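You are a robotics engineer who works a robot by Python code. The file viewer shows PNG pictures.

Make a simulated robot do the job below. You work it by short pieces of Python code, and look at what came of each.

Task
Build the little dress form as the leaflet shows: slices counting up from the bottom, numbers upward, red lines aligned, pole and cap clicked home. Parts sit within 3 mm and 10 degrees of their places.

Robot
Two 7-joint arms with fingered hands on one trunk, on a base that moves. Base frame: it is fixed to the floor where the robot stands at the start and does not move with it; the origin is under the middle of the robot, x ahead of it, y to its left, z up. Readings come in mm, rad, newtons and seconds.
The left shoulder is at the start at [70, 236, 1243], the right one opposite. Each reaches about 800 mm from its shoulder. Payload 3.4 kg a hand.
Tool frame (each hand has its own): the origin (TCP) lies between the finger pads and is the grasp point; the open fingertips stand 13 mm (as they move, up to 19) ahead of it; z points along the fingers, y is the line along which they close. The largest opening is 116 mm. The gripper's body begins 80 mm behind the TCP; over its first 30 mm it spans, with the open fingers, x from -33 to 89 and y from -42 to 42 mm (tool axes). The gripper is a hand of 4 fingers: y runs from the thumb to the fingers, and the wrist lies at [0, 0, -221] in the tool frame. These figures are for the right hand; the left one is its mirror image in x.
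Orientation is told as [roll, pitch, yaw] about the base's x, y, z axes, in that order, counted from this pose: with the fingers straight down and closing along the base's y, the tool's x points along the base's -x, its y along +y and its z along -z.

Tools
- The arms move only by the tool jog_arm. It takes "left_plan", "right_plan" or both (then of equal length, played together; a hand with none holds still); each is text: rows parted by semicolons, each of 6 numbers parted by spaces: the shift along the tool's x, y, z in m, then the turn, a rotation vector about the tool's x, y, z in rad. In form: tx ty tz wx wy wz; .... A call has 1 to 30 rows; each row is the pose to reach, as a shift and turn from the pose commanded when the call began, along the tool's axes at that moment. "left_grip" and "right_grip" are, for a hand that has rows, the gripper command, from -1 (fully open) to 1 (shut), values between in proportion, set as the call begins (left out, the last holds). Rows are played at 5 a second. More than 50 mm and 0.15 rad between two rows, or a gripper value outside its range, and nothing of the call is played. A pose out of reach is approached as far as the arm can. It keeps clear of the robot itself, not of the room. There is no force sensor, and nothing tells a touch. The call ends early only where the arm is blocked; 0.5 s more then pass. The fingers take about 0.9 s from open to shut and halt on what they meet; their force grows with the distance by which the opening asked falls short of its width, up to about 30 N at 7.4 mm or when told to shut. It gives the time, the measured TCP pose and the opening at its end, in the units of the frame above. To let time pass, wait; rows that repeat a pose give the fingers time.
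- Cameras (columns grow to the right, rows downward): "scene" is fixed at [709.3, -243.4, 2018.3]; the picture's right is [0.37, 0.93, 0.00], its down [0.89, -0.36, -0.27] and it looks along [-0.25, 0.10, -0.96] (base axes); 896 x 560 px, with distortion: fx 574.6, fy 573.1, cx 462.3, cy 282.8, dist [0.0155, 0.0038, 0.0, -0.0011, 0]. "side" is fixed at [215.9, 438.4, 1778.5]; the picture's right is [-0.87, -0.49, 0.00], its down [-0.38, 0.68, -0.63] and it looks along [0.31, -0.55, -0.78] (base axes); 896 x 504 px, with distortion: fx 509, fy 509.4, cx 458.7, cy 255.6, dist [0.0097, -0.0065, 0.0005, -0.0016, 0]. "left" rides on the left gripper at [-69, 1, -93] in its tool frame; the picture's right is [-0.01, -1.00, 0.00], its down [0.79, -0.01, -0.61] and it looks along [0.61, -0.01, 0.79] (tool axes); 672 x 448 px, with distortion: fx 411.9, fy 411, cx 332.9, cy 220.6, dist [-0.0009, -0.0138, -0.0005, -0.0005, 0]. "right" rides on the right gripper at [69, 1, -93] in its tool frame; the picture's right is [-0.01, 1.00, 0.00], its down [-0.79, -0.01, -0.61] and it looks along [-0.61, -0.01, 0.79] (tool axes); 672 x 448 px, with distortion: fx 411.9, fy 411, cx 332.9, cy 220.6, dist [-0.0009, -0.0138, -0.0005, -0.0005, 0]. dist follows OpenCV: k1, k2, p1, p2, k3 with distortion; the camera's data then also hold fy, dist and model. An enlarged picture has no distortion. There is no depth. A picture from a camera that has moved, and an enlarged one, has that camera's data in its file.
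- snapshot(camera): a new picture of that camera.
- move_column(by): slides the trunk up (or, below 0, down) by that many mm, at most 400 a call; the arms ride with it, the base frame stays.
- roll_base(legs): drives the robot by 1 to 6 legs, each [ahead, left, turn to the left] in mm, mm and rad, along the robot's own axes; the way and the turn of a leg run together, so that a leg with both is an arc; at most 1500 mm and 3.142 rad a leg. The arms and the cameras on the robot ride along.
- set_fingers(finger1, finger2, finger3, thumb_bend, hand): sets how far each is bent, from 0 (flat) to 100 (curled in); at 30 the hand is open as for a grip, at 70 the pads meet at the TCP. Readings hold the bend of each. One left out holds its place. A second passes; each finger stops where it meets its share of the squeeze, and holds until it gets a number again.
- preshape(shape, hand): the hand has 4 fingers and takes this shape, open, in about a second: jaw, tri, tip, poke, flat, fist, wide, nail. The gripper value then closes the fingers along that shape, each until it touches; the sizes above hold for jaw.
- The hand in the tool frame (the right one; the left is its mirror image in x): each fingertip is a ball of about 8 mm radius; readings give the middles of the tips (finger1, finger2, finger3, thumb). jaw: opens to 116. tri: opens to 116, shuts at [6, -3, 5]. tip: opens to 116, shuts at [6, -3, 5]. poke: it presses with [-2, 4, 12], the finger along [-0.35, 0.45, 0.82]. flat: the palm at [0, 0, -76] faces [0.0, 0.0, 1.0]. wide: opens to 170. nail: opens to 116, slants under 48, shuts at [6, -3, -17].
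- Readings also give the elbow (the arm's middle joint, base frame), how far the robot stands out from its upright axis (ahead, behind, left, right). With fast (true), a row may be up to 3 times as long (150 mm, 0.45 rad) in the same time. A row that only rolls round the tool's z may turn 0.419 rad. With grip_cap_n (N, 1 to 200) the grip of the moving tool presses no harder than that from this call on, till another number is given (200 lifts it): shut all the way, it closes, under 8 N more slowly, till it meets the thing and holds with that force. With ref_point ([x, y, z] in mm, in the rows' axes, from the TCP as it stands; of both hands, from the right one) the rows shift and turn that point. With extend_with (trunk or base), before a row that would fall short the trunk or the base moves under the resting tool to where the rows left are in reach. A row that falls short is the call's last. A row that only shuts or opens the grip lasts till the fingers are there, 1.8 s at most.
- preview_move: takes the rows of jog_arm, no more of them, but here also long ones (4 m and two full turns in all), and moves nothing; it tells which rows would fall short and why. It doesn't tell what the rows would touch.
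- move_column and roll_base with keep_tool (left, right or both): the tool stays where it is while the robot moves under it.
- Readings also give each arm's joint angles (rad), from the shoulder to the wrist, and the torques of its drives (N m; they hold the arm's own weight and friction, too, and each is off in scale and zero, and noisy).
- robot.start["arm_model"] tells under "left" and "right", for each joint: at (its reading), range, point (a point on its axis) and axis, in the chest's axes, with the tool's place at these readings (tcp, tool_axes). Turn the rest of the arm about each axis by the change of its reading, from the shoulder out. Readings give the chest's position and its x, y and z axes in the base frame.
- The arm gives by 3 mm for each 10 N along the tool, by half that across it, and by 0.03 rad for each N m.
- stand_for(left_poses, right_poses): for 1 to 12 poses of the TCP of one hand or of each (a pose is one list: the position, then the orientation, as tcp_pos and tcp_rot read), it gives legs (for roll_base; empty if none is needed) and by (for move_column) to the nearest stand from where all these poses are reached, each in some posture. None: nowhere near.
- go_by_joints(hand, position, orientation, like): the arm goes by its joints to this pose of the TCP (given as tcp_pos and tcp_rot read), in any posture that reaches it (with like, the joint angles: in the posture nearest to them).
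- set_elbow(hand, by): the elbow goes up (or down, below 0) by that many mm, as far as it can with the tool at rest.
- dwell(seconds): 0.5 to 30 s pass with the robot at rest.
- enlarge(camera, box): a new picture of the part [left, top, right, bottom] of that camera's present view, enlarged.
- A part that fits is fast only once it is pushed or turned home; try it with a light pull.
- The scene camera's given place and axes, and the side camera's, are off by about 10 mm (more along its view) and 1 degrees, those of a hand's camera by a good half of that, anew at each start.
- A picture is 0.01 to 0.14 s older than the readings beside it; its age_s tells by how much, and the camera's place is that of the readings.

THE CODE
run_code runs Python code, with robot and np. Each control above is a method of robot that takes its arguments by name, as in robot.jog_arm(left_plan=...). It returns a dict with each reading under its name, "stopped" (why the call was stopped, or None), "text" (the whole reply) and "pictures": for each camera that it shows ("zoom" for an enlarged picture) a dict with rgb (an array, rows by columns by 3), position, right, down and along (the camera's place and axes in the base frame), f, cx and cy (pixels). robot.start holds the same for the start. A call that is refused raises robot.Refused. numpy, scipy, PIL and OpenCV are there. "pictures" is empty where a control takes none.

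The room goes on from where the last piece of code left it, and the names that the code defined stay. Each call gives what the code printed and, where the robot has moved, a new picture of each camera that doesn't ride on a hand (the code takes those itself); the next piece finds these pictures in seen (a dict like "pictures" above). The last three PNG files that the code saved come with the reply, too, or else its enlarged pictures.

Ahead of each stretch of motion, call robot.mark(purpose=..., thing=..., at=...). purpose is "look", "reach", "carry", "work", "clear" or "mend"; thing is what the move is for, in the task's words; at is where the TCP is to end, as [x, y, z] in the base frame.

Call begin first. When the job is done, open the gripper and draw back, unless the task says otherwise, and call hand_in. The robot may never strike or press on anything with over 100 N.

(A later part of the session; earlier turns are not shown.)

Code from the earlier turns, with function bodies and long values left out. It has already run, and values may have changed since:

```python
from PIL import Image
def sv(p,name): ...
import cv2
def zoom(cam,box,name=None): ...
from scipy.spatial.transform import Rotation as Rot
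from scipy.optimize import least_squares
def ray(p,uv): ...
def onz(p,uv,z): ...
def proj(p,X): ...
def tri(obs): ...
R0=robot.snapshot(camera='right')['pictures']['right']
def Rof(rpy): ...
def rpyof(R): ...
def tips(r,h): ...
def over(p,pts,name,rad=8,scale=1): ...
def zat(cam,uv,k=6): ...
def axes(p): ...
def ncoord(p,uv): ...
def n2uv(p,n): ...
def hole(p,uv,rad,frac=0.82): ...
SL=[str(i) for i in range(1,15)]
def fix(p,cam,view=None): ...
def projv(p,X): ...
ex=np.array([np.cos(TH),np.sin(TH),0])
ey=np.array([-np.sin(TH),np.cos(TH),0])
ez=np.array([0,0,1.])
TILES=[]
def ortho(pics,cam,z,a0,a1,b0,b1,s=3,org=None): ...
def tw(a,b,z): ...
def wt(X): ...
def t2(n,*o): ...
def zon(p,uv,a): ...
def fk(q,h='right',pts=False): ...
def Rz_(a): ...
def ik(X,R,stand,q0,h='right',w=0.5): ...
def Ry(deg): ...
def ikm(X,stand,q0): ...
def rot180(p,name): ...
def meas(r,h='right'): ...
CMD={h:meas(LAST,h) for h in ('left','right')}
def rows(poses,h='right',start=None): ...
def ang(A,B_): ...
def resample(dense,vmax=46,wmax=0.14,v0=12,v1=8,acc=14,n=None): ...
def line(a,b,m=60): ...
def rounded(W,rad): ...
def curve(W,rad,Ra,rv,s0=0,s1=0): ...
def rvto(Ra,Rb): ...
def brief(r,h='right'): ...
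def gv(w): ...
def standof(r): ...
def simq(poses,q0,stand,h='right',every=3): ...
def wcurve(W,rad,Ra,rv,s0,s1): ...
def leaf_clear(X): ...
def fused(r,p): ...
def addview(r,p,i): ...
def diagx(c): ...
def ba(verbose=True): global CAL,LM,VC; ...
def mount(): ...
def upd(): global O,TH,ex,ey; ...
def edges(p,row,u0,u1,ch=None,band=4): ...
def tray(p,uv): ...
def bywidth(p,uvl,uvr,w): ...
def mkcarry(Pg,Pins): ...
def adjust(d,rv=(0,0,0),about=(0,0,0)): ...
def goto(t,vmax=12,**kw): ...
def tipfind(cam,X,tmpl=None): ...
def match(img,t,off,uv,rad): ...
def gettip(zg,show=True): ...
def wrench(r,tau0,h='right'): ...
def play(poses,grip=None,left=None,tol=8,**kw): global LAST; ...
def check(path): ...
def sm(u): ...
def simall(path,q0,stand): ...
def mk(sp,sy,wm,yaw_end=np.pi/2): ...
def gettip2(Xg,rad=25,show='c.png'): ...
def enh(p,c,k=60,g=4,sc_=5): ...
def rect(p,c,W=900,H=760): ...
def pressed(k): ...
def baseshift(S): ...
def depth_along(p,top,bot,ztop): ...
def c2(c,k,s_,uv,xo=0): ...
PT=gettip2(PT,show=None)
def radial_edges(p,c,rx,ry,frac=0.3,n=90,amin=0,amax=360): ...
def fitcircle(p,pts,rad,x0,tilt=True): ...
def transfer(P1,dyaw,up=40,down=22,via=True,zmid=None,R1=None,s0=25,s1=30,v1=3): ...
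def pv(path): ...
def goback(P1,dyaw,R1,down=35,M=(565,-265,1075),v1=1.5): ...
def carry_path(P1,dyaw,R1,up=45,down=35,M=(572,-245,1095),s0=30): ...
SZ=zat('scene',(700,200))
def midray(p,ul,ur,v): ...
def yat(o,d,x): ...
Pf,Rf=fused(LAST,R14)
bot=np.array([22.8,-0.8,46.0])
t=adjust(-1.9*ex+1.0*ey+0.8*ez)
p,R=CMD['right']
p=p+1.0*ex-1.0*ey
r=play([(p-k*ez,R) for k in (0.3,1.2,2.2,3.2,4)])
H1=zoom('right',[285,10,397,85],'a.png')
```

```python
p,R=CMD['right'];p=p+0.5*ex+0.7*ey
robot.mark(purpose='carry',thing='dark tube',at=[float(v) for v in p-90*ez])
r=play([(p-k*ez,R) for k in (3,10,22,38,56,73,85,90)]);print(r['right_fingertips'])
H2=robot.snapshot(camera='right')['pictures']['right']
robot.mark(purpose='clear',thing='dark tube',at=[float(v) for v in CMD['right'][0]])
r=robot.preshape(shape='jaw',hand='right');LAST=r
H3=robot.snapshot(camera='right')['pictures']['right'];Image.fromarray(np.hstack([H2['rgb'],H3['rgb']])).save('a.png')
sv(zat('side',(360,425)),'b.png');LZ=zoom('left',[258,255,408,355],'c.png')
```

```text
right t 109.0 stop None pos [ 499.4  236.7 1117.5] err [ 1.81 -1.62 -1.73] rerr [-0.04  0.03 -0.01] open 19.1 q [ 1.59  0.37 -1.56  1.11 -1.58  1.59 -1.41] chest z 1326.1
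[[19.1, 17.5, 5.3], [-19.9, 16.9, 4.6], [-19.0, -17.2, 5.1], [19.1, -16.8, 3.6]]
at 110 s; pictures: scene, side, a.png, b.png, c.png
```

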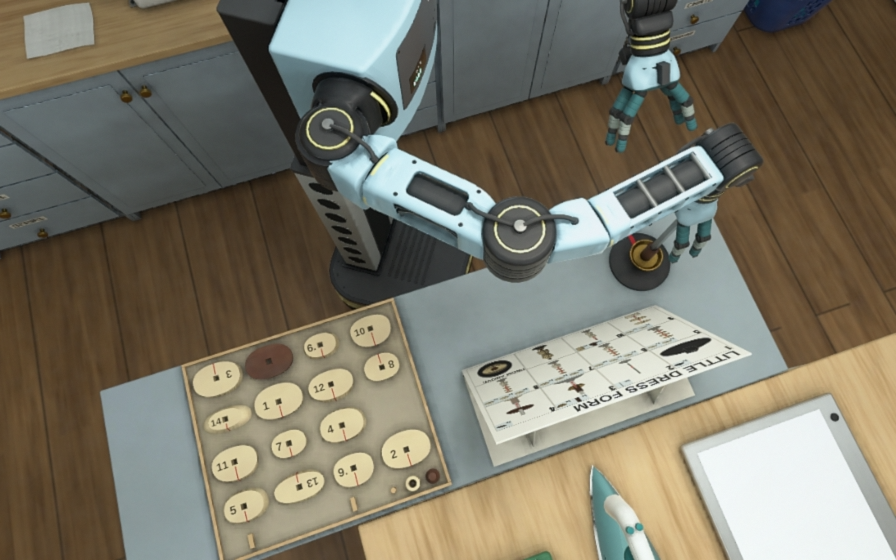

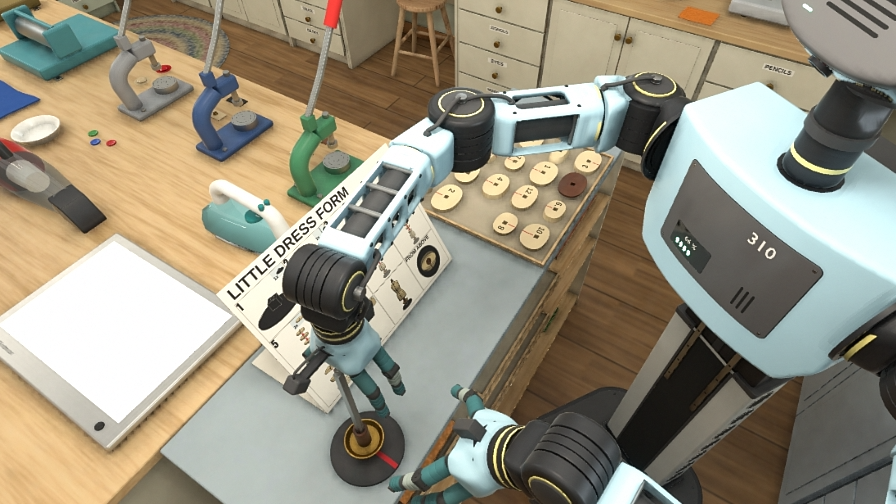

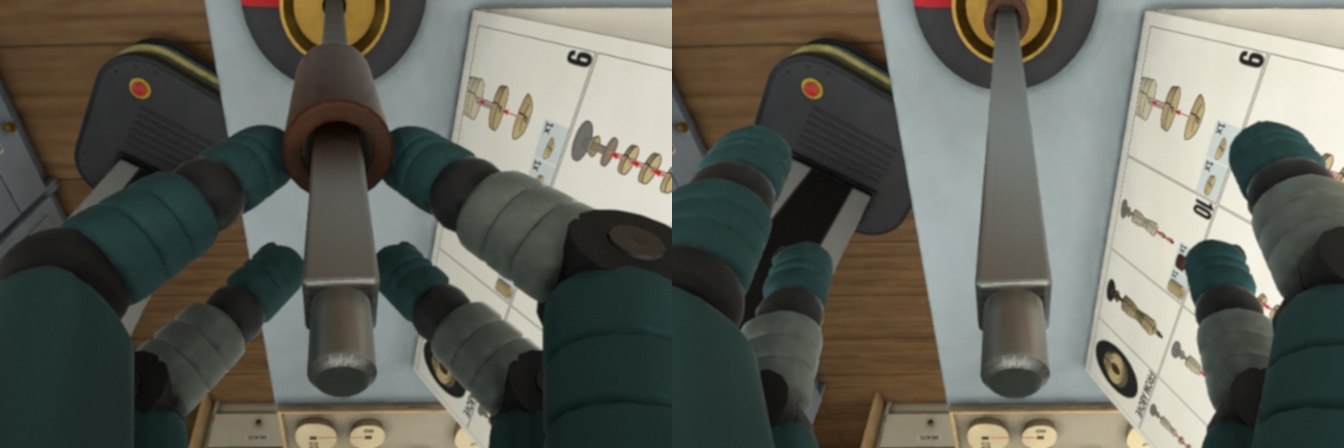

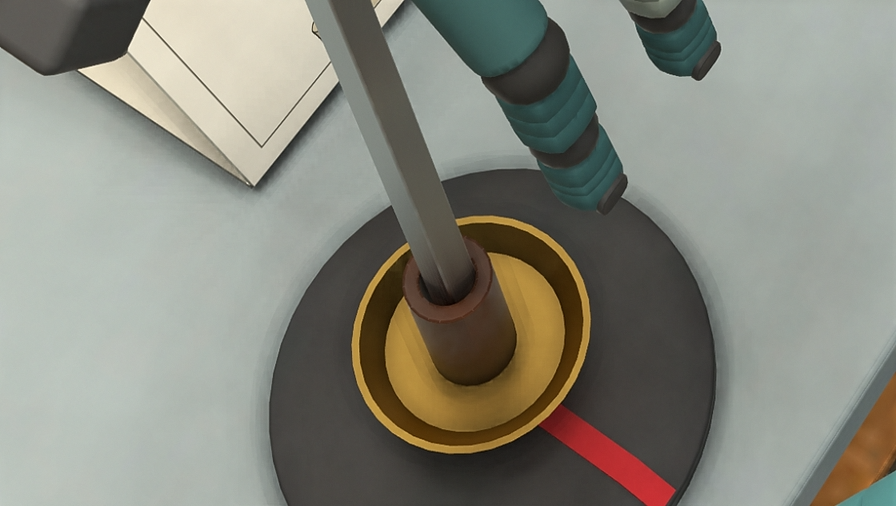

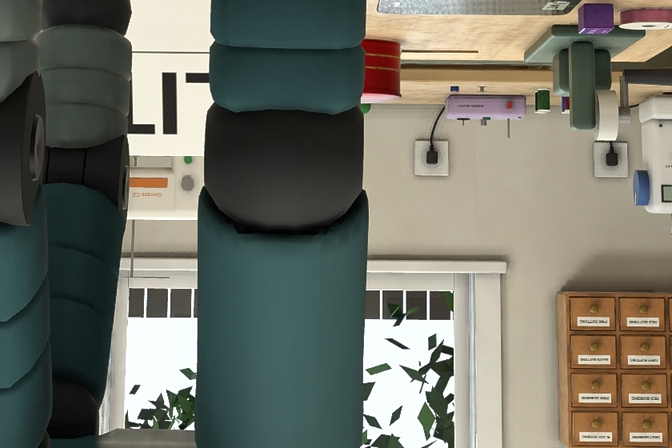

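```python
OT=ortho(TILES,'scene',LM['10'][2],-70,350,-390,80,4)
POS={k:wt(LM[k])[:2] for k in SL};POS['pl']=np.array([0.05,(POS['6'][1]+POS['3'][1])/2])
FRONT={k:(-1 if k in('3','8','13') else 1) for k in SL};FRONT['pl']=1
g=cv2.GaussianBlur(OT.astype(np.float32),(0,0),0.8);ANG=np.radians(np.arange(0,360,5)+2.5);OUT={}
im=OT.copy()
for k,(a,b) in POS.items():
    rr=[]
    for t in ANG:
        rs=np.arange(15,52,0.125);prof=cv2.remap(g,((b+rs*np.sin(t)+390)*4)[None].astype(np.float32),((a+rs*np.cos(t)+70)*4)[None].astype(np.float32),cv2.INTER_LINEAR)[0]
        face=np.median(g[int((a-14+70)*4):int((a+14+70)*4),int((b-14+390)*4):int((b+14+390)*4)].reshape(-1,3),0)
        if k=='pl': ok=(prof[:,0]-prof[:,1])>20
        else: ok=np.abs(prof-face).max(1)<7
        run=np.convolve(ok,np.ones(8),'same')>=8;idx=np.where(run)[0]
        brk=np.where((prof[:,0]-prof[:,2]<35)&(prof[:,0]>90)&(prof[:,0]<170)&(k!='pl'))[0]
        far=[i for i in brk if i+16<len(rs) and set(range(i,i+16))<=set(brk)]
        if far: idx=idx[idx<far[0]]
        rr.append(rs[idx[-1]]+0.6 if len(idx) else np.nan)
    rr=np.array(rr);m=rr[::-1];rr=np.where(np.isnan(rr),m,rr)
    A=np.stack([np.cos(n*ANG) for n in range(7)],1);okk=~np.isnan(rr)
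    c=least_squares(lambda c:(A[okk]@c-rr[okk]),np.linalg.lstsq(A[okk],rr[okk],rcond=None)[0],loss='cauchy',f_scale=0.2).x
    OUT[k]=c;rf=A@c
    cv2.polylines(im,[np.round(np.c_[(b+rf*np.sin(ANG)+390)*4,(a+rf*np.cos(ANG)+70)*4]).astype(np.int32)],True,(0,0,255),1)
    ev=lambda t:sum(c[n]*np.cos(n*t) for n in range(7))
    print(k,'+a',round(ev(0),1),'-a',round(ev(np.pi),1),'half length',round(ev(np.pi/2),1))
Image.fromarray(cv2.resize(im[:1450],None,fx=0.75,fy=0.75,interpolation=cv2.INTER_AREA)).save('a.png')
```

```text
1 +a 29.8 -a 33.2 half length 45.5
2 +a 24.5 -a 33.9 half length 46.0
3 +a 32.1 -a 30.7 half length 44.1
4 +a 28.0 -a 29.1 half length 41.3
5 +a 25.3 -a 24.9 half length 35.7
6 +a 22.9 -a 21.8 half length 31.0
7 +a 24.1 -a 22.8 half length 32.0
8 +a 23.9 -a 26.9 half length 33.9
9 +a 31.3 -a 25.0 half length 36.8
10 +a 34.8 -a 25.8 half length 39.8
11 +a 23.5 -a 26.6 half length 41.1
12 +a 27.0 -a 26.5 half length 43.0
13 +a 22.9 -a 21.8 half length 45.9
14 +a 16.9 -a 18.0 half length 31.2
pl +a 31.9 -a 53.4 half length 46.4
at 110 s; pictures: a.png
```

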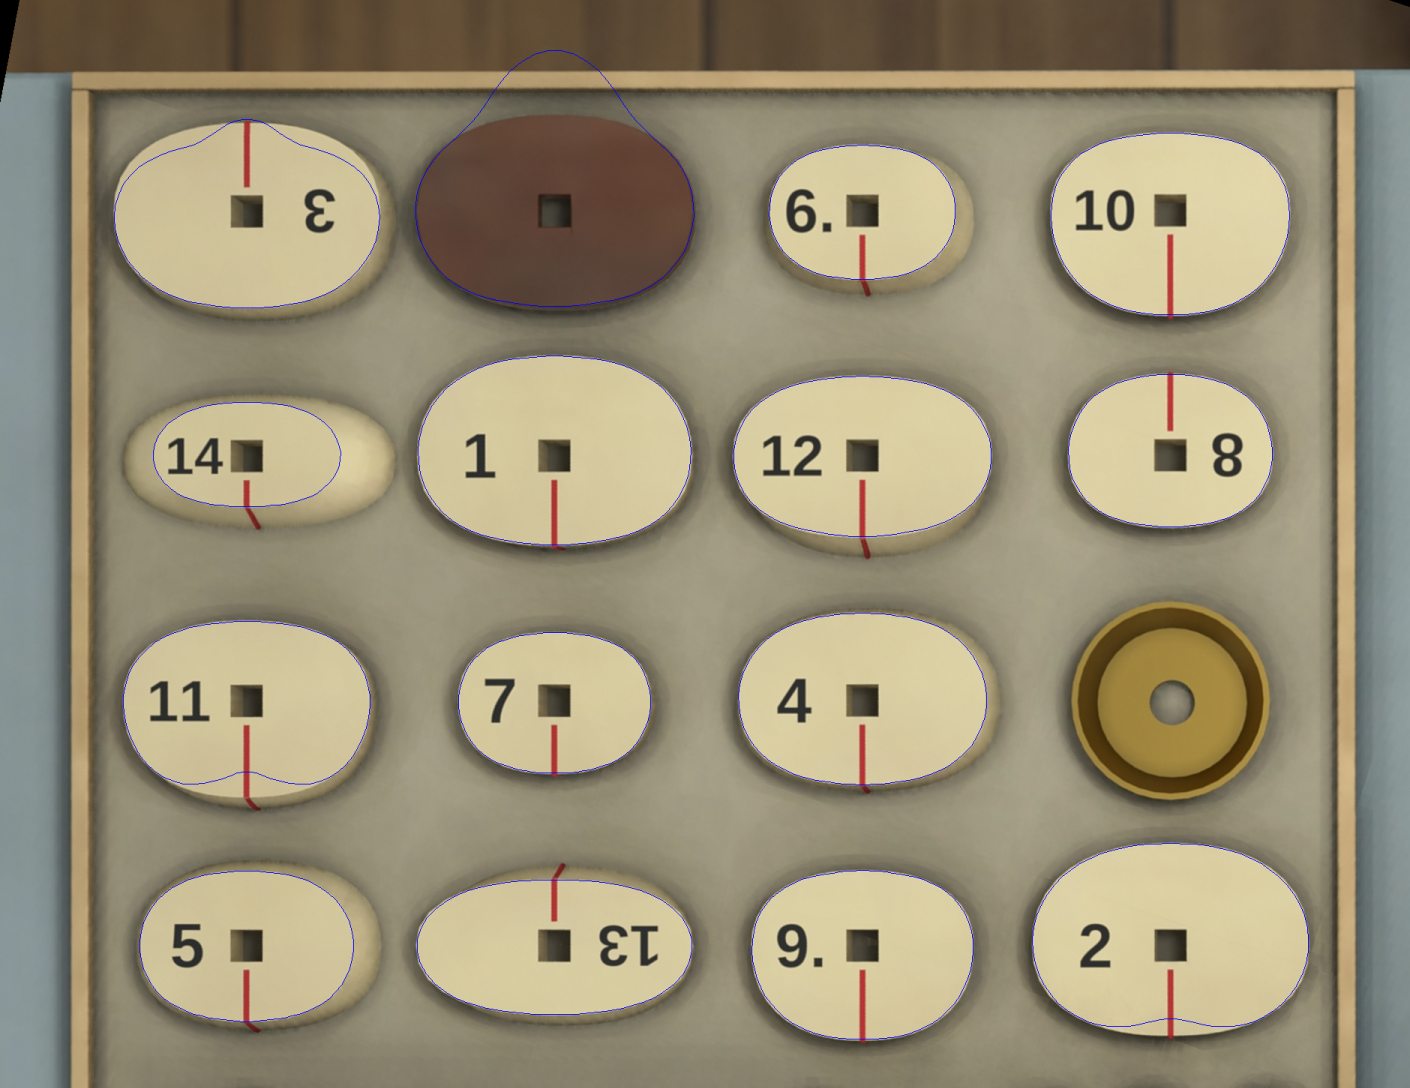

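```python
from scipy.spatial import cKDTree
DIM={'0':(29.5,31.9,45),'1':(30,33.2,45.5),'2':(30,33.9,46),'3':(29.5,32.1,44.1),'4':(28,29.1,41.3),'5':(25.3,24.9,35.7),'6':(22.9,21.8,31),'7':(24.1,22.8,32),'8':(26.9,23.9,33.9),'9':(31.3,25,36.8),'10':(34.8,25.8,39.8),'11':(32.2,26.6,41.1),'12':(27,26.5,43),'13':(21.8,22.9,45.9),'14':(16.9,18,31.2),'pl':(31.9,31.9,46.2)}
def outline(d,n,m=360):
    t=np.linspace(0,2*np.pi,m,endpoint=False);c,s_=np.cos(t),np.sin(t);a=np.where(c>0,d[0],d[1])
    r=(np.abs(c/a)**n+np.abs(s_/d[2])**n)**(-1/n);return np.c_[r*c,r*s_]
for k in ('1','4','9','13'):
    rf=np.stack([np.cos(n*ANG) for n in range(7)],1)@OUT[k];d=DIM[k] if FRONT[k]>0 else (DIM[k][1],DIM[k][0],DIM[k][2])
    f=lambda n:(np.abs(np.cos(ANG)/np.where(np.cos(ANG)>0,d[0],d[1]))**n+np.abs(np.sin(ANG)/d[2])**n)**(-1/n)-rf
    print(k,least_squares(lambda x:f(x[0]),[2.3]).x,end=' ')
NE=2.35;ZT=LM['10'][2];ZF=ZT-11.6
def cloud(k):
    top=outline(DIM[k],NE);botm=top if k=='pl' else outline(DIM[str(int(k)-1)],NE);th=4.7 if k=='pl' else 11.6
    return np.vstack([np.c_[POS[k]+FRONT[k]*(top+(botm-top)*u),np.full(len(top),ZT-th*u)] for u in np.linspace(0,1,24)])
CL={k:cloud(k) for k in POS};TR={k:cKDTree(CL[k]) for k in POS}
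ORDER=['pl']+SL
def rimdist(X):
    dh=np.minimum.reduce([X[:,0]+40.6,325.6-X[:,0],X[:,1]+359.6,55.6-X[:,1]]);return np.hypot(np.maximum(dh,0),np.maximum(X[:,2]-894.0,0))
def gripplan(k,axis,zc,clear=3.0):
    e=np.eye(3)[axis];l=np.eye(3)[1-axis];c=np.r_[POS[k],zc];ys=np.arange(70,5,-0.1);con={};pre={}
    for sg in (1,-1):
        d=np.array([TR[k].query(c+sg*ys[:,None]*e+x*l)[0] for x in (19,-19)])
        con[sg]=[ys[np.argmax(q<8)] for q in d];pre[sg]=ys[np.argmax(d.min(0)<8+clear)]
    off=(np.mean(con[1])-np.mean(con[-1]))/2;half=max(pre[1]-off,pre[-1]+off)
    balls=np.array([c+(off+sg*half)*e+x*l for sg in (1,-1) for x in (19,-19)]);outw=np.array([sg*e for sg in (1,1,-1,-1)])
    P=np.vstack([balls+u*(outw*0.42+[0,0,0.91]) for u in (0,2,4,6)])
    rest=ORDER[ORDER.index(k)+1:];nb=min([(TR[j].query(P)[0].min()-8,j) for j in rest]+[(99,'')])
    return dict(off=round(off,1),width=round(np.mean(con[1])+np.mean(con[-1])-16,1),open=round(2*half-16,1),nb=(round(nb[0],1),nb[1]),rim=round(rimdist(P).min()-8,1))
print()
for k in ORDER: print(k,'minor',gripplan(k,0,897.3),'| major',gripplan(k,1,897.3))
```

```text
1 [2.23] 4 [2.25] 9 [2.26] 13 [2.28] 
pl minor {'off': np.float64(0.0), 'width': np.float64(60.6), 'open': np.float64(66.6), 'nb': (np.float64(-1.0), '1'), 'rim': np.float64(-4.7)} | major {'off': np.float64(0.0), 'width': np.float64(83.2), 'open': np.float64(90.0), 'nb': (np.float64(-0.2), '3'), 'rim': np.float64(13.9)}
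1 minor {'off': np.float64(-1.4), 'width': np.float64(59.5), 'open': np.float64(65.7), 'nb': (np.float64(11.3), '7'), 'rim': np.float64(70.1)} | major {'off': np.float64(0.0), 'width': np.float64(81.3), 'open': np.float64(88.8), 'nb': (np.float64(2.5), '12'), 'rim': np.float64(91.8)}
2 minor {'off': np.float64(-1.8), 'width': np.float64(60.4), 'open': np.float64(66.6), 'nb': (np.float64(42.2), '4'), 'rim': np.float64(28.7)} | major {'off': np.float64(0.0), 'width': np.float64(82.4), 'open': np.float64(90.2), 'nb': (np.float64(5.9), '9'), 'rim': np.float64(-3.9)}
3 minor {'off': np.float64(1.4), 'width': np.float64(58.8), 'open': np.float64(65.2), 'nb': (np.float64(11.8), '14'), 'rim': np.float64(-4.3)} | major {'off': np.float64(0.0), 'width': np.float64(79.7), 'open': np.float64(87.4), 'nb': (np.float64(41.5), '14'), 'rim': np.float64(-4.7)}
4 minor {'off': np.float64(-0.8), 'width': np.float64(54.8), 'open': np.float64(61.2), 'nb': (np.float64(6.2), '12'), 'rim': np.float64(114.2)} | major {'off': np.float64(0.0), 'width': np.float64(74.2), 'open': np.float64(81.8), 'nb': (np.float64(15.0), '7'), 'rim': np.float64(99.1)}
5 minor {'off': np.float64(-0.1), 'width': np.float64(48.4), 'open': np.float64(55.0), 'nb': (np.float64(5.4), '11'), 'rim': np.float64(24.9)} | major {'off': np.float64(0.0), 'width': np.float64(64.3), 'open': np.float64(72.4), 'nb': (np.float64(8.0), '13'), 'rim': np.float64(0.2)}
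6 minor {'off': np.float64(0.3), 'width': np.float64(41.3), 'open': np.float64(47.9), 'nb': (np.float64(13.9), '12'), 'rim': np.float64(1.7)} | major {'off': np.float64(0.0), 'width': np.float64(52.5), 'open': np.float64(60.8), 'nb': (np.float64(16.6), '10'), 'rim': np.float64(13.9)}
7 minor {'off': np.float64(0.6), 'width': np.float64(41.0), 'open': np.float64(47.4), 'nb': (np.float64(17.0), '13'), 'rim': np.float64(119.6)} | major {'off': np.float64(0.0), 'width': np.float64(50.8), 'open': np.float64(59.0), 'nb': (np.float64(16.4), '11'), 'rim': np.float64(106.7)}
8 minor {'off': np.float64(-1.3), 'width': np.float64(45.0), 'open': np.float64(51.4), 'nb': (np.float64(3.8), '10'), 'rim': np.float64(28.7)} | major {'off': np.float64(0.0), 'width': np.float64(55.6), 'open': np.float64(64.0), 'nb': (np.float64(13.1), '12'), 'rim': np.float64(7.5)}
9 minor {'off': np.float64(2.8), 'width': np.float64(50.8), 'open': np.float64(57.4), 'nb': (np.float64(39.4), '13'), 'rim': np.float64(31.5)} | major {'off': np.float64(0.0), 'width': np.float64(62.3), 'open': np.float64(71.4), 'nb': (np.float64(8.4), '13'), 'rim': np.float64(53.6)}
10 minor {'off': np.float64(4.1), 'width': np.float64(55.6), 'open': np.float64(62.2), 'nb': (np.float64(41.9), '12'), 'rim': np.float64(-1.5)} | major {'off': np.float64(0.0), 'width': np.float64(68.9), 'open': np.float64(78.4), 'nb': (np.float64(39.8), '12'), 'rim': np.float64(1.0)}
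11 minor {'off': np.float64(3.1), 'width': np.float64(55.4), 'open': np.float64(61.6), 'nb': (np.float64(18.5), '14'), 'rim': np.float64(24.9)} | major {'off': np.float64(0.0), 'width': np.float64(71.6), 'open': np.float64(80.2), 'nb': (np.float64(40.8), '13'), 'rim': np.float64(-3.1)}
12 minor {'off': np.float64(1.1), 'width': np.float64(52.0), 'open': np.float64(58.6), 'nb': (99, ''), 'rim': np.float64(76.1)} | major {'off': np.float64(0.0), 'width': np.float64(73.4), 'open': np.float64(81.2), 'nb': (99, ''), 'rim': np.float64(95.4)}
13 minor {'off': np.float64(0.2), 'width': np.float64(45.0), 'open': np.float64(51.6), 'nb': (99, ''), 'rim': np.float64(36.8)} | major {'off': np.float64(0.0), 'width': np.float64(74.0), 'open': np.float64(83.0), 'nb': (99, ''), 'rim': np.float64(53.6)}
14 minor {'off': np.float64(-0.5), 'width': np.float64(35.4), 'open': np.float64(42.2), 'nb': (99, ''), 'rim': np.float64(25.0)} | major {'off': np.float64(0.0), 'width': np.float64(57.3), 'open': np.float64(71.4), 'nb': (99, ''), 'rim': np.float64(0.7)}
at 110 s; pictures: none, as the robot has not moved
```

```python
NE=2.25;CL={k:cloud(k) for k in POS};TR={k:cKDTree(CL[k]) for k in POS}
def recenter(g=0.6,gr=0.3,p=None):
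    P,R=fused(LAST,p) if p is not None else meas(LAST)
    c,Rc=CMD['right'];CMD['right']=(c+g*(P-c),Rot.from_rotvec(gr*rvto(Rc,R)).as_matrix()@Rc)
def toolcam(p):
    mp,ma=mount();q=dict(p);q['position']=mp;q['right'],q['down'],q['along']=ma.T;return q
HS=10.8
def sqpts(x,n=14,trim=0.8):
    c,s_=np.cos(x[3]),np.sin(x[3]);A=np.array([[c,-s_,0],[s_,c,0],[0,0,1]]);P=[];N=[]
    for i in range(4):
        nn=Rz_(i*np.pi/2)@[1,0,0];tt=Rz_(i*np.pi/2)@[0,1,0]
        for u in np.linspace(-trim,trim,n): P.append(A@(nn+u*tt)*HS/2);N.append(A@nn)
    return x[:3]+np.array(P),np.array(N)
def fitsq(p,x0,freez=True,search=(1.6,0.7,0.35),draw=None):
    """square hole rim, level in the frame of p: x=(X,Y,Z,yaw)"""
    g=cv2.GaussianBlur(p['rgb'].astype(np.float32),(0,0),0.8);x=np.array(x0,float)
    for sr in search:
        P,N=sqpts(x);ks=np.linspace(-sr,sr,int(2*sr/0.025)+1)
        uv=projv(p,P[:,None,:]+ks[None,:,None]*N[:,None,:]).astype(np.float32)
        prof=cv2.remap(g,uv[...,0],uv[...,1],cv2.INTER_LINEAR)
        face=np.median(cv2.remap(g,*[projv(p,P+N*(sr+0.6))[None,:,i].astype(np.float32) for i in (0,1)],cv2.INTER_LINEAR)[0],0)
        dist=np.linalg.norm(prof-face,axis=2);E=[];I=[]
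        for i,d in enumerate(dist):
            thr=max(10,0.45*np.percentile(d[:len(d)//3],50));j=len(d)-1
            while j>0 and d[j]>thr: j-=1
            if j<len(d)-6: continue
            while j>0 and d[j]<=thr: j-=1
            if j<=0: continue
            a=ks[j]+(d[j]-thr)/(d[j]-d[j+1])*(ks[1]-ks[0]);E.append(projv(p,P[i]+a*N[i]));I.append(i)
        E=np.array(E);v=ray(p,E)
        def res(y):
            y=np.r_[y[:2],y[2] if freez else x0[2],y[3]];P2,N2=sqpts(y);X=p['position']+v*((y[2]-p['position'][2])/v[:,2])[:,None]
            return ((X-P2[I])*N2[I]).sum(1)+(0 if freez else 0)
        s=least_squares(lambda y:np.r_[res(y),(0 if freez else 1)*(y[2]-x0[2])],x,loss='cauchy',f_scale=0.1*sr+0.02);x=s.x
    if draw is not None:
        im=p['rgb'].copy();cv2.polylines(im,[np.round(projv(p,sqpts(x,2,1)[0])*16).astype(np.int32)],True,(0,255,0),1,cv2.LINE_AA,4);draw.append(im)
    return x,len(E),np.median(np.abs(s.fun))
def inhand(guess,draw=None,search=(3.0,1.2,0.4)):
    full=toolcam(R0);z=toolcam(zat('right',proj(full,guess[:3]),4.5));x,n,e=fitsq(z,guess,search=search,draw=draw)
    print('in hand',x[:3],'yaw',round(np.degrees(x[3]),2),n,round(e,3));return x
gp=gripplan('pl',1,897.7,2.2);print(gp)
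recenter(0.5,0.3)
Rg=Ry(180);Pg=tw(POS['pl'][0],POS['pl'][1]+0.8,902.7)
path=goback(Pg+[0,0,18],-90,Rg,down=20,M=(570,-330,1065));assert pv(path)
robot.mark(purpose='reach',thing='dark plate',at=[float(v) for v in Pg])
r=play(path,grip=gv(89));print(r['right_fingertips'],r['right_elbow'])
R15=robot.snapshot(camera='right')['pictures']['right'];Pf,Rf=fused(LAST,R15);dr=[]
x=inhand(np.r_[Rf.T@(tw(*POS['pl'],ZT)-Pf),0],dr);print('expected',Rf.T@(tw(*POS['pl'],ZT)-Pf))
Image.fromarray(np.hstack([R15['rgb'],dr[0]])).save('a.png');X=gettip2(PT,show=None)
```

```text
{'off': np.float64(0.0), 'width': np.float64(82.2), 'open': np.float64(87.4), 'nb': (np.float64(1.3), '3'), 'rim': np.float64(14.0)}
22 rows; right hand would fall short: row 15, 16, 17, 18, 19 (row 15: joint 2 at its end (1 is at the shoulder); short by 19.0 mm and 0.035 rad; another posture of the arm reaches the last pose; with extend_with the robot looks for a place from which the rows are in reach) ; leaflet 84.0
Traceback (most recent call last):
  File "code92", line 45, in <module>
    path=goback(Pg+[0,0,18],-90,Rg,down=20,M=(570,-330,1065));assert pv(path)
                                                                     ~~^^^^^^
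AssertionError
at 110 s; pictures: scene, side
```

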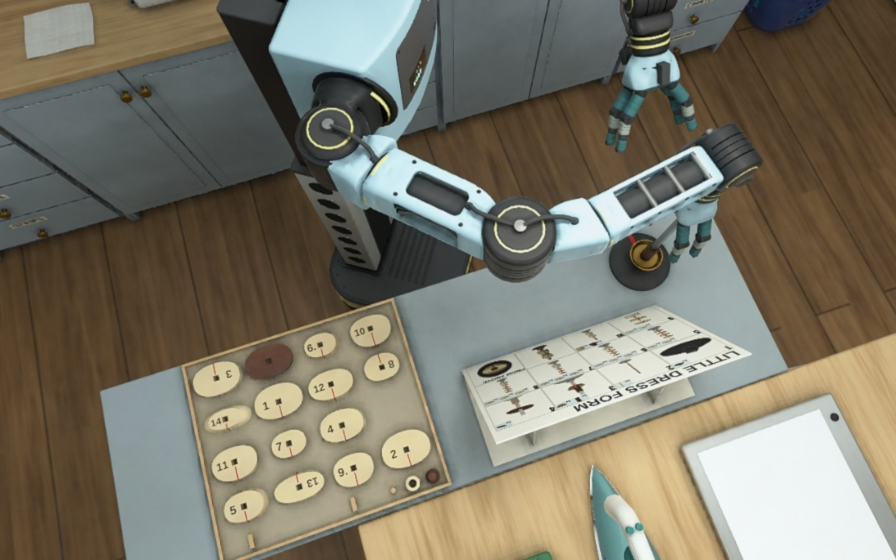

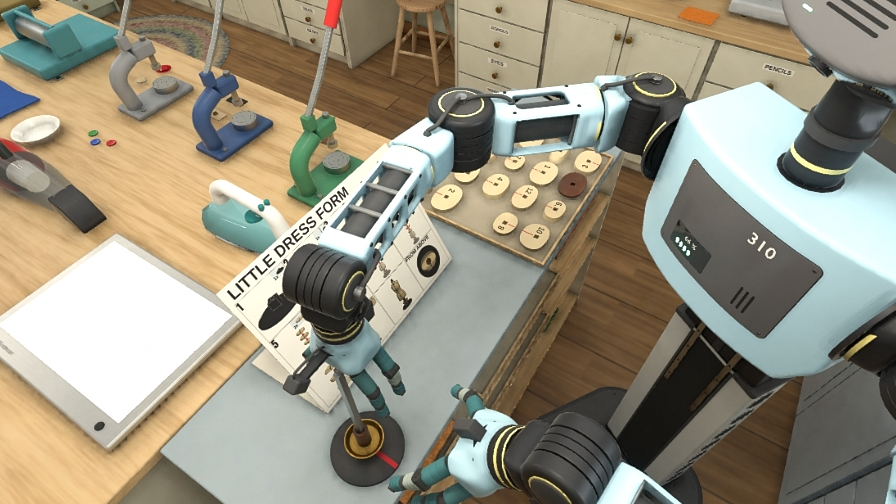

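```python
def goback(P1,dyaw,R1,down=35,M=((570,-265,1060),),v1=1.5,hi=25):
    p,R=CMD['right']
    W=[p,p-90*ey+18*ez]+[np.array(m,float) for m in M]+[P1+[0,0,down+hi],P1]
    P,s=rounded(W,[60]+[160]*len(M)+[30]);u=sm((s-55)/(s[-1]-55-down))
    Rn=Rz_(np.radians(dyaw))@R;rvx=rvto(Rn,R1);assert np.linalg.norm(rvx)<0.15
    return resample([(a,Rot.from_rotvec(rvx*k).as_matrix()@Rz_(np.radians(dyaw)*k)@R) for a,k in zip(P,u)],vmax=48,wmax=0.145,v0=12,v1=v1,acc=10)
stand=standof(LAST)
for M in ([(585,-270,1020),(560,-480,965)],[(585,-270,1010),(545,-460,950)],[(580,-330,975)],[(590,-270,1020),(570,-540,965)]):
    path=goback(Pg+[0,0,18],-90,Rg,down=10,M=M,hi=15);ok=pv(path)
    Q,E=simall(path,LAST['right_joint angles'],stand);print('  max',Q.max(0),'min',Q.min(0),'end',Q[-1],E.max().round(1))
```

```text
23 rows; every row is in reach ; leaflet 45.0
  max [ 1.6   2.56 -1.54  2.3  -1.35  1.61 -1.01] min [ 0.91  0.41 -2.39  1.17 -1.72  0.31 -1.48] end [ 0.95  2.5  -2.39  2.02 -1.39  0.31 -1.43] 0.0
23 rows; every row is in reach ; leaflet 43.0
  max [ 1.6   2.56 -1.55  2.3  -1.36  1.61 -0.99] min [ 0.92  0.41 -2.39  1.17 -1.74  0.32 -1.47] end [ 0.96  2.5  -2.39  2.02 -1.4   0.32 -1.43] 0.0
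22 rows; every row is in reach ; leaflet 47.0
  max [ 1.6   2.56 -1.55  2.32 -1.38  1.6  -0.94] min [ 0.89  0.41 -2.39  1.17 -1.79  0.32 -1.45] end [ 0.96  2.5  -2.39  2.02 -1.4   0.32 -1.43] 0.0
24 rows; every row is in reach ; leaflet 41.0
  max [ 1.6   2.56 -1.54  2.29 -1.27  1.61 -1.04] min [ 0.92  0.41 -2.39  1.17 -1.71  0.29 -1.6 ] end [ 0.94  2.48 -2.39  2.02 -1.37  0.29 -1.44] 0.0
at 110 s; pictures: scene, side
```

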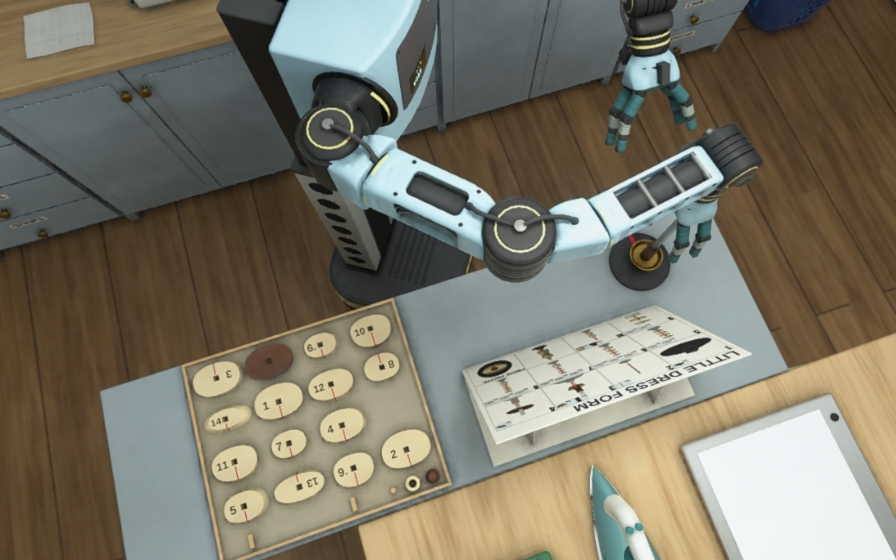

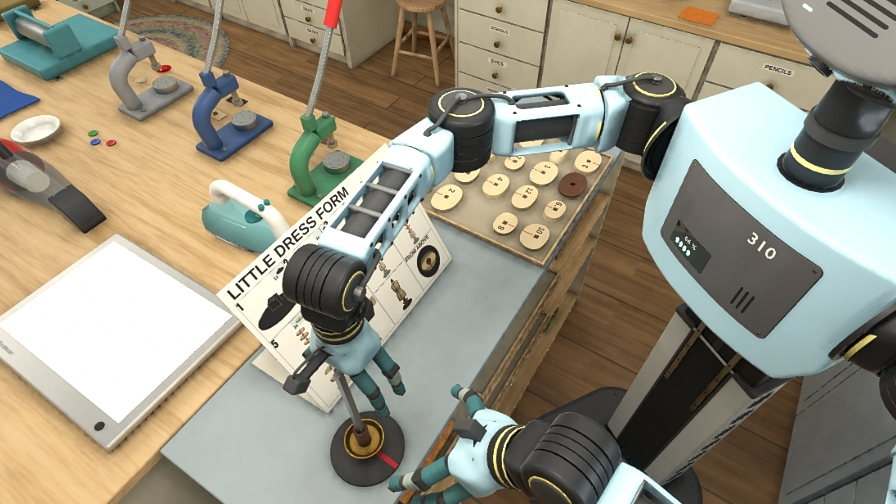

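```python
path=goback(Pg+[0,0,18],-90,Rg,down=10,M=[(580,-270,1020),(555,-470,962)],hi=15);assert pv(path)
robot.mark(purpose='reach',thing='dark plate',at=[float(v) for v in Pg])
r=play(path,grip=gv(88));print(r['right_fingertips'],r['right_elbow'])
R15=robot.snapshot(camera='right')['pictures']['right'];Pf,Rf=fused(LAST,R15);dr=[]
x=inhand(np.r_[Rf.T@(tw(*POS['pl'],ZT)-Pf),0],dr);print('expected',Rf.T@(tw(*POS['pl'],ZT)-Pf))
Image.fromarray(np.hstack([R15['rgb'],dr[0]])).save('a.png');X=gettip2(PT,show=None)
```

```text
23 rows; every row is in reach ; leaflet 49.0
right t 116.1 stop None pos [ 427.2 -516.   920.9] err [1.31 0.48 0.2 ] rerr [-0.23  0.01 -0.12] open 88.0 q [ 0.81  2.41 -2.37  2.04 -1.19  0.19 -1.54] chest z 1320.4
[[19.8, 52.4, 5.0], [-19.5, 51.6, 5.2], [-19.0, -52.3, 5.3], [19.9, -51.6, 5.1]] [357.6, -486.2, 1438.9]
in hand [ 0.12  0.3  18.87] yaw -0.13 51 0.047
expected [-0.72  1.44 21.4 ]
tip -0.6 -0.45 1178.1 gap 0.06
at 116 s; pictures: scene, side, a.png
```

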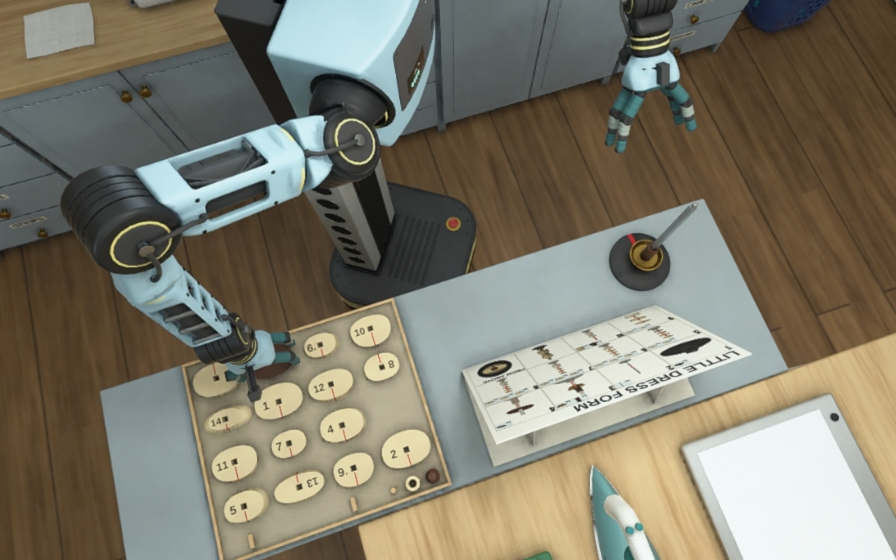

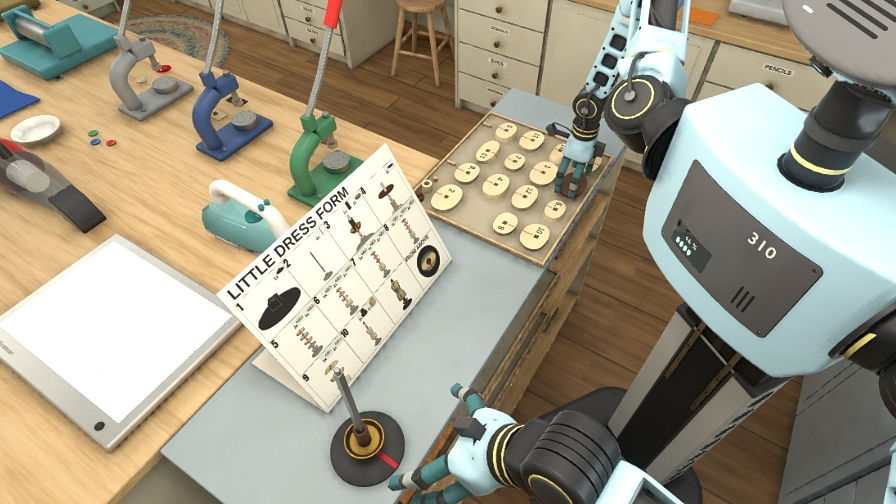

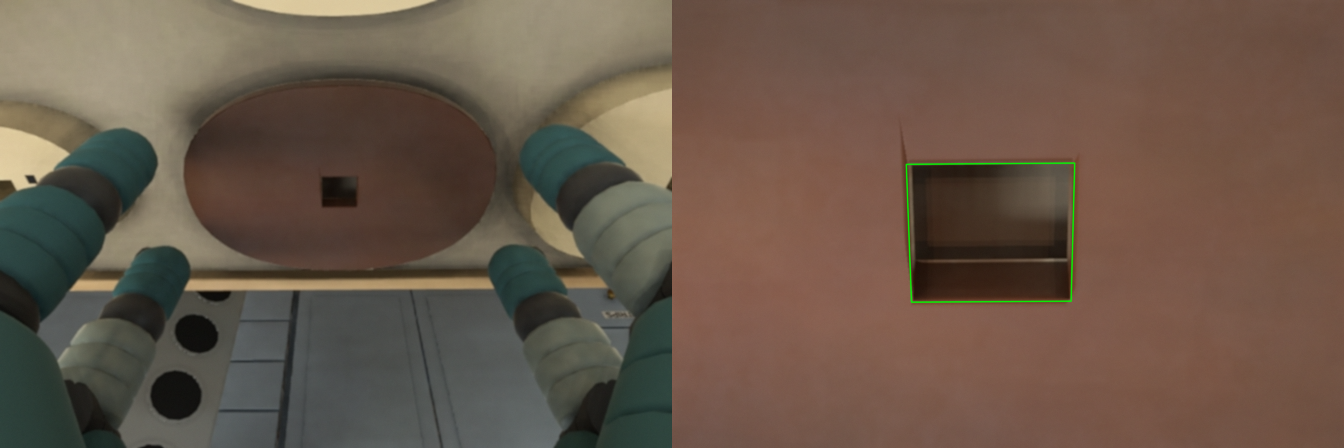

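```python
p,R=CMD['right'];P1=p+R@np.array([-0.8,-0.5,0])
r=play([(P1-k*ez,R) for k in (3,8,13,16.5,18.3,18.8)])
H0=robot.snapshot(camera='right')['pictures']['right']
r=play([CMD['right']],grip=1,grip_cap_n=10);print(r['right_fingertips'])
H1=robot.snapshot(camera='right')['pictures']['right'];Image.fromarray(np.hstack([H0['rgb'],H1['rgb']])).save('a.png')
x=inhand(np.r_[0,0.8,2,0]);sv(zat('side',(572,180)),'b.png')
```

```text
right t 117.7 stop None pos [ 426.2 -517.2  902.6] err [ 1.09 -1.26  0.7 ] rerr [-0.17  0.01 -0.12] open 88.0 q [ 0.84  2.33 -2.42  2.   -1.19  0.14 -1.51] chest z 1320.4
right t 118.9 stop None pos [ 425.9 -517.4  902.3] err [ 0.79 -1.46  0.4 ] rerr [-0.17  0.01 -0.12] open 75.3 q [ 0.84  2.33 -2.42  2.   -1.19  0.14 -1.51] chest z 1320.4
[[19.2, 45.7, 4.7], [-19.3, 46.5, 4.5], [-18.7, -44.8, 5.2], [19.0, -45.7, 5.3]]
in hand [0.66 0.3  1.85] yaw 0.14 51 0.049
at 119 s; pictures: scene, side, a.png, b.png
```

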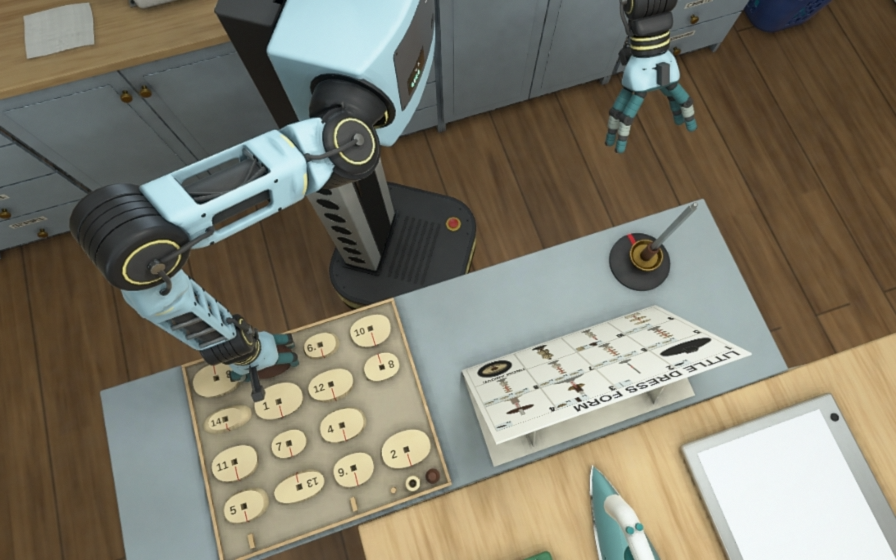

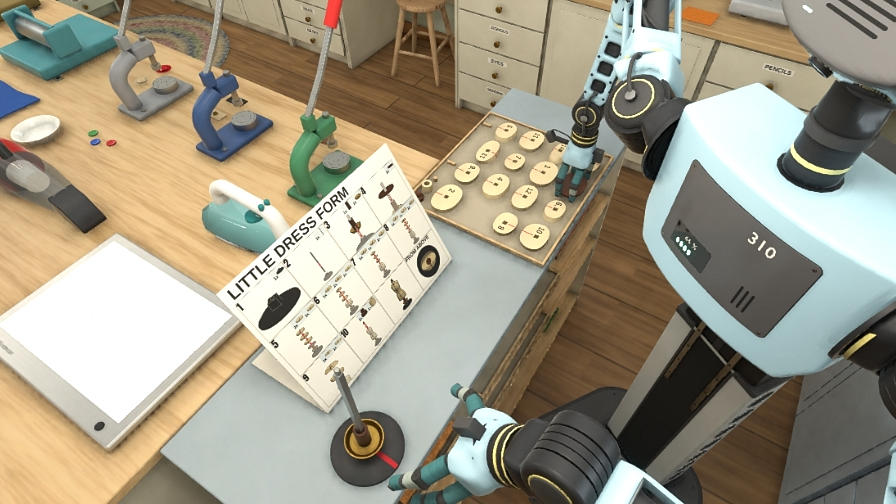

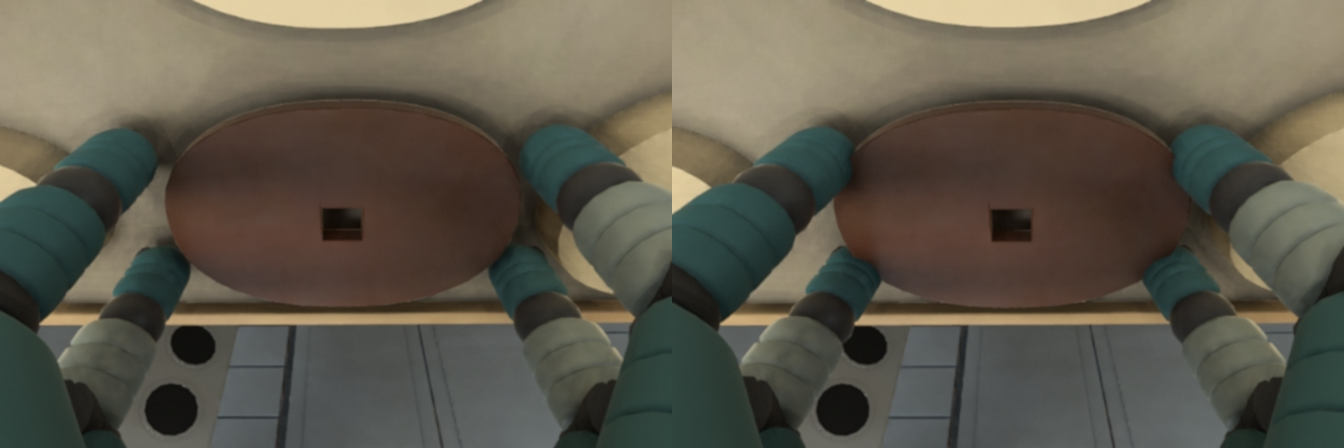

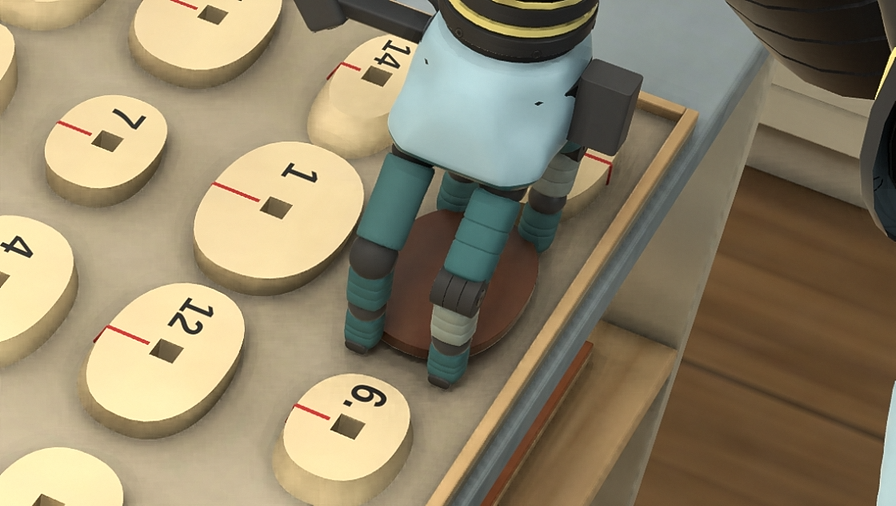

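```python
def carry_path(P1,dyaw,R1,up=40,down=38,M=((572,-245,1095),),s0=30):
    p,R=CMD['right']
    P,s=rounded([p,p+[0,0,up]]+[np.array(m,float) for m in M]+[P1+[0,0,down],P1],[25]+[160]*len(M)+[25]);u=sm((s-s0)/(s[-1]-s0-down))
    rvx=rvto(Rz_(np.radians(dyaw))@R,R1);assert np.linalg.norm(rvx)<0.2
    return resample([(a,Rot.from_rotvec(rvx*k).as_matrix()@Rz_(np.radians(dyaw)*k)@R) for a,k in zip(P,u)],vmax=48,wmax=0.145,v0=10,v1=1.5,acc=9)
recenter(0.6,0.3,H1)
PH=PT+1.3*ex-0.3*ey
Rt=Ry(180);P1=PH+[0,0,4]-Rt@np.array([-0.3,0.3,8.4])
path=carry_path(P1,0,Rt,M=[(555,-470,965),(575,-250,1050)]);assert pv(path)
robot.mark(purpose='carry',thing='dark plate',at=[float(v) for v in P1])
r=play(path);print(r['right_fingertips'])
dr=[];x=inhand(np.r_[0,0.3,3,0],dr)
LZ=zoom('left',[248,270,418,383]);SZ=zat('scene',(697,203));R16=robot.snapshot(camera='right')['pictures']['right']
Image.fromarray(np.vstack([np.hstack([R16['rgb'],dr[0]]),np.hstack([LZ['rgb'],SZ['rgb'][57:505,112:784]])])).save('a.png')
```

```text
25 rows; right hand would fall short: row 20, 21, 22, 23, 24, 25 (row 20: joint 1, 2 at its end (1 is at the shoulder); short by 7.0 mm and 0.0 rad; another posture of the arm reaches the last pose; with extend_with the robot looks for a place from which the rows are in reach) ; leaflet 66.0
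Traceback (most recent call last):
  File "code96", line 10, in <module>
    path=carry_path(P1,0,Rt,M=[(555,-470,965),(575,-250,1050)]);assert pv(path)
                                                                       ~~^^^^^^
AssertionError
at 119 s; pictures: scene, side
```

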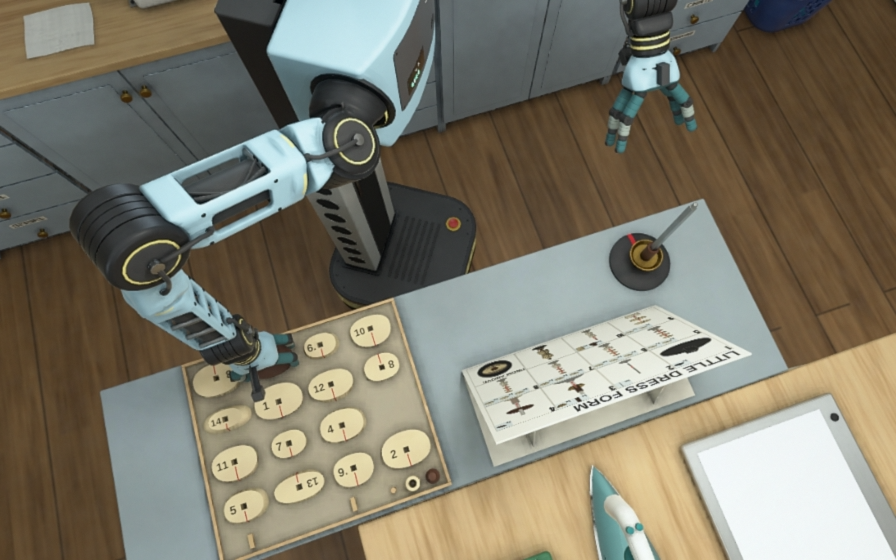

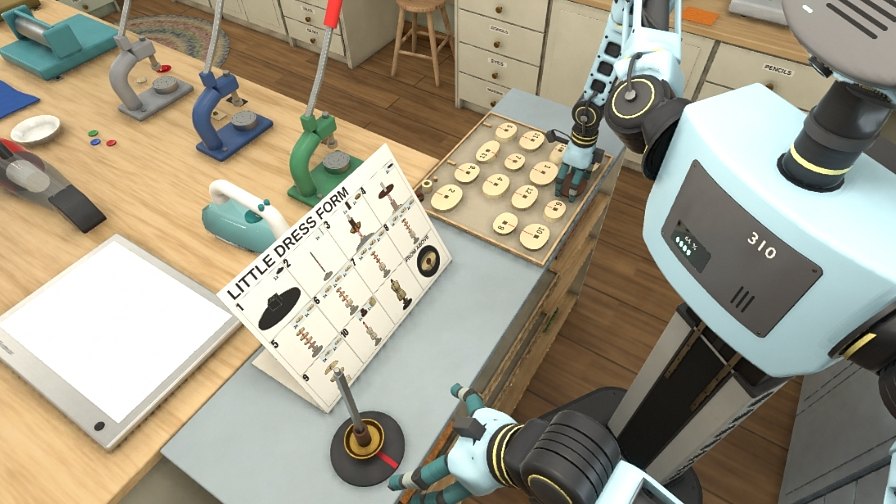

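```python
for M in ([(555,-470,965),(575,-250,1050)],[(560,-500,1000),(600,-270,1120)],[(560,-520,1020),(610,-300,1150)],[(590,-520,1000),(620,-300,1160)],[(600,-420,1080)]):
    path=carry_path(P1,0,Rt,M=M);ok=pv(path)
    Q,E=simall(path,LAST['right_joint angles'],stand);print('  q1',Q[::3,0],'q2max',Q[:,1].max().round(2),E.max().round(1))
```

```text
25 rows; right hand would fall short: row 20, 21, 22, 23, 24, 25 (row 20: joint 1, 2 at its end (1 is at the shoulder); short by 7.0 mm and 0.0 rad; another posture of the arm reaches the last pose; with extend_with the robot looks for a place from which the rows are in reach) ; leaflet 66.0
  q1 [ 0.85  0.74  0.53  0.39  0.17 -0.42 -0.85 -1.14 -1.14] q2max 2.56 77.2
26 rows; right hand would fall short: row 21, 22, 23, 24, 25, 26 (row 21: joint 1, 2 at its end (1 is at the shoulder); short by 7.0 mm and 0.0 rad; another posture of the arm reaches the last pose; with extend_with the robot looks for a place from which the rows are in reach) ; leaflet 86.0
  q1 [ 0.85  0.78  0.62  0.46  0.25 -0.15 -0.6  -1.14 -1.14] q2max 2.56 77.2
26 rows; right hand would fall short: row 8 (row 8: joint 2 at its end (1 is at the shoulder); short by 20.0 mm and 0.0 rad; another posture of the arm reaches the last pose; with extend_with the robot looks for a place from which the rows are in reach) ; leaflet 95.0
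  q1 [ 0.85  0.8   0.66  0.68  0.47 -0.05 -0.55 -1.14 -1.14] q2max 2.56 77.2
27 rows; right hand would fall short: row 22, 23, 24, 25, 26, 27 (row 22: joint 1, 2 at its end (1 is at the shoulder); short by 7.0 mm and 0.0 rad; another posture of the arm reaches the last pose; with extend_with the robot looks for a place from which the rows are in reach) ; leaflet 91.0
  q1 [ 0.85  0.81  0.72  0.56  0.39  0.04 -0.4  -1.14 -1.14] q2max 2.56 77.2
25 rows; right hand would fall short: row 7, 8, 9, 21, 22, 23, 24, 25 (row 7: joint 2 at its end (1 is at the shoulder); short by 8.0 mm and 0.0 rad; another posture of the arm reaches the last pose; with extend_with the robot looks for a place from which the rows are in reach) ; leaflet 95.0
  q1 [ 0.85  0.7   0.5   0.5   0.22 -0.25 -0.79 -1.14 -1.14] q2max 2.56 77.2
at 119 s; pictures: scene, side
```

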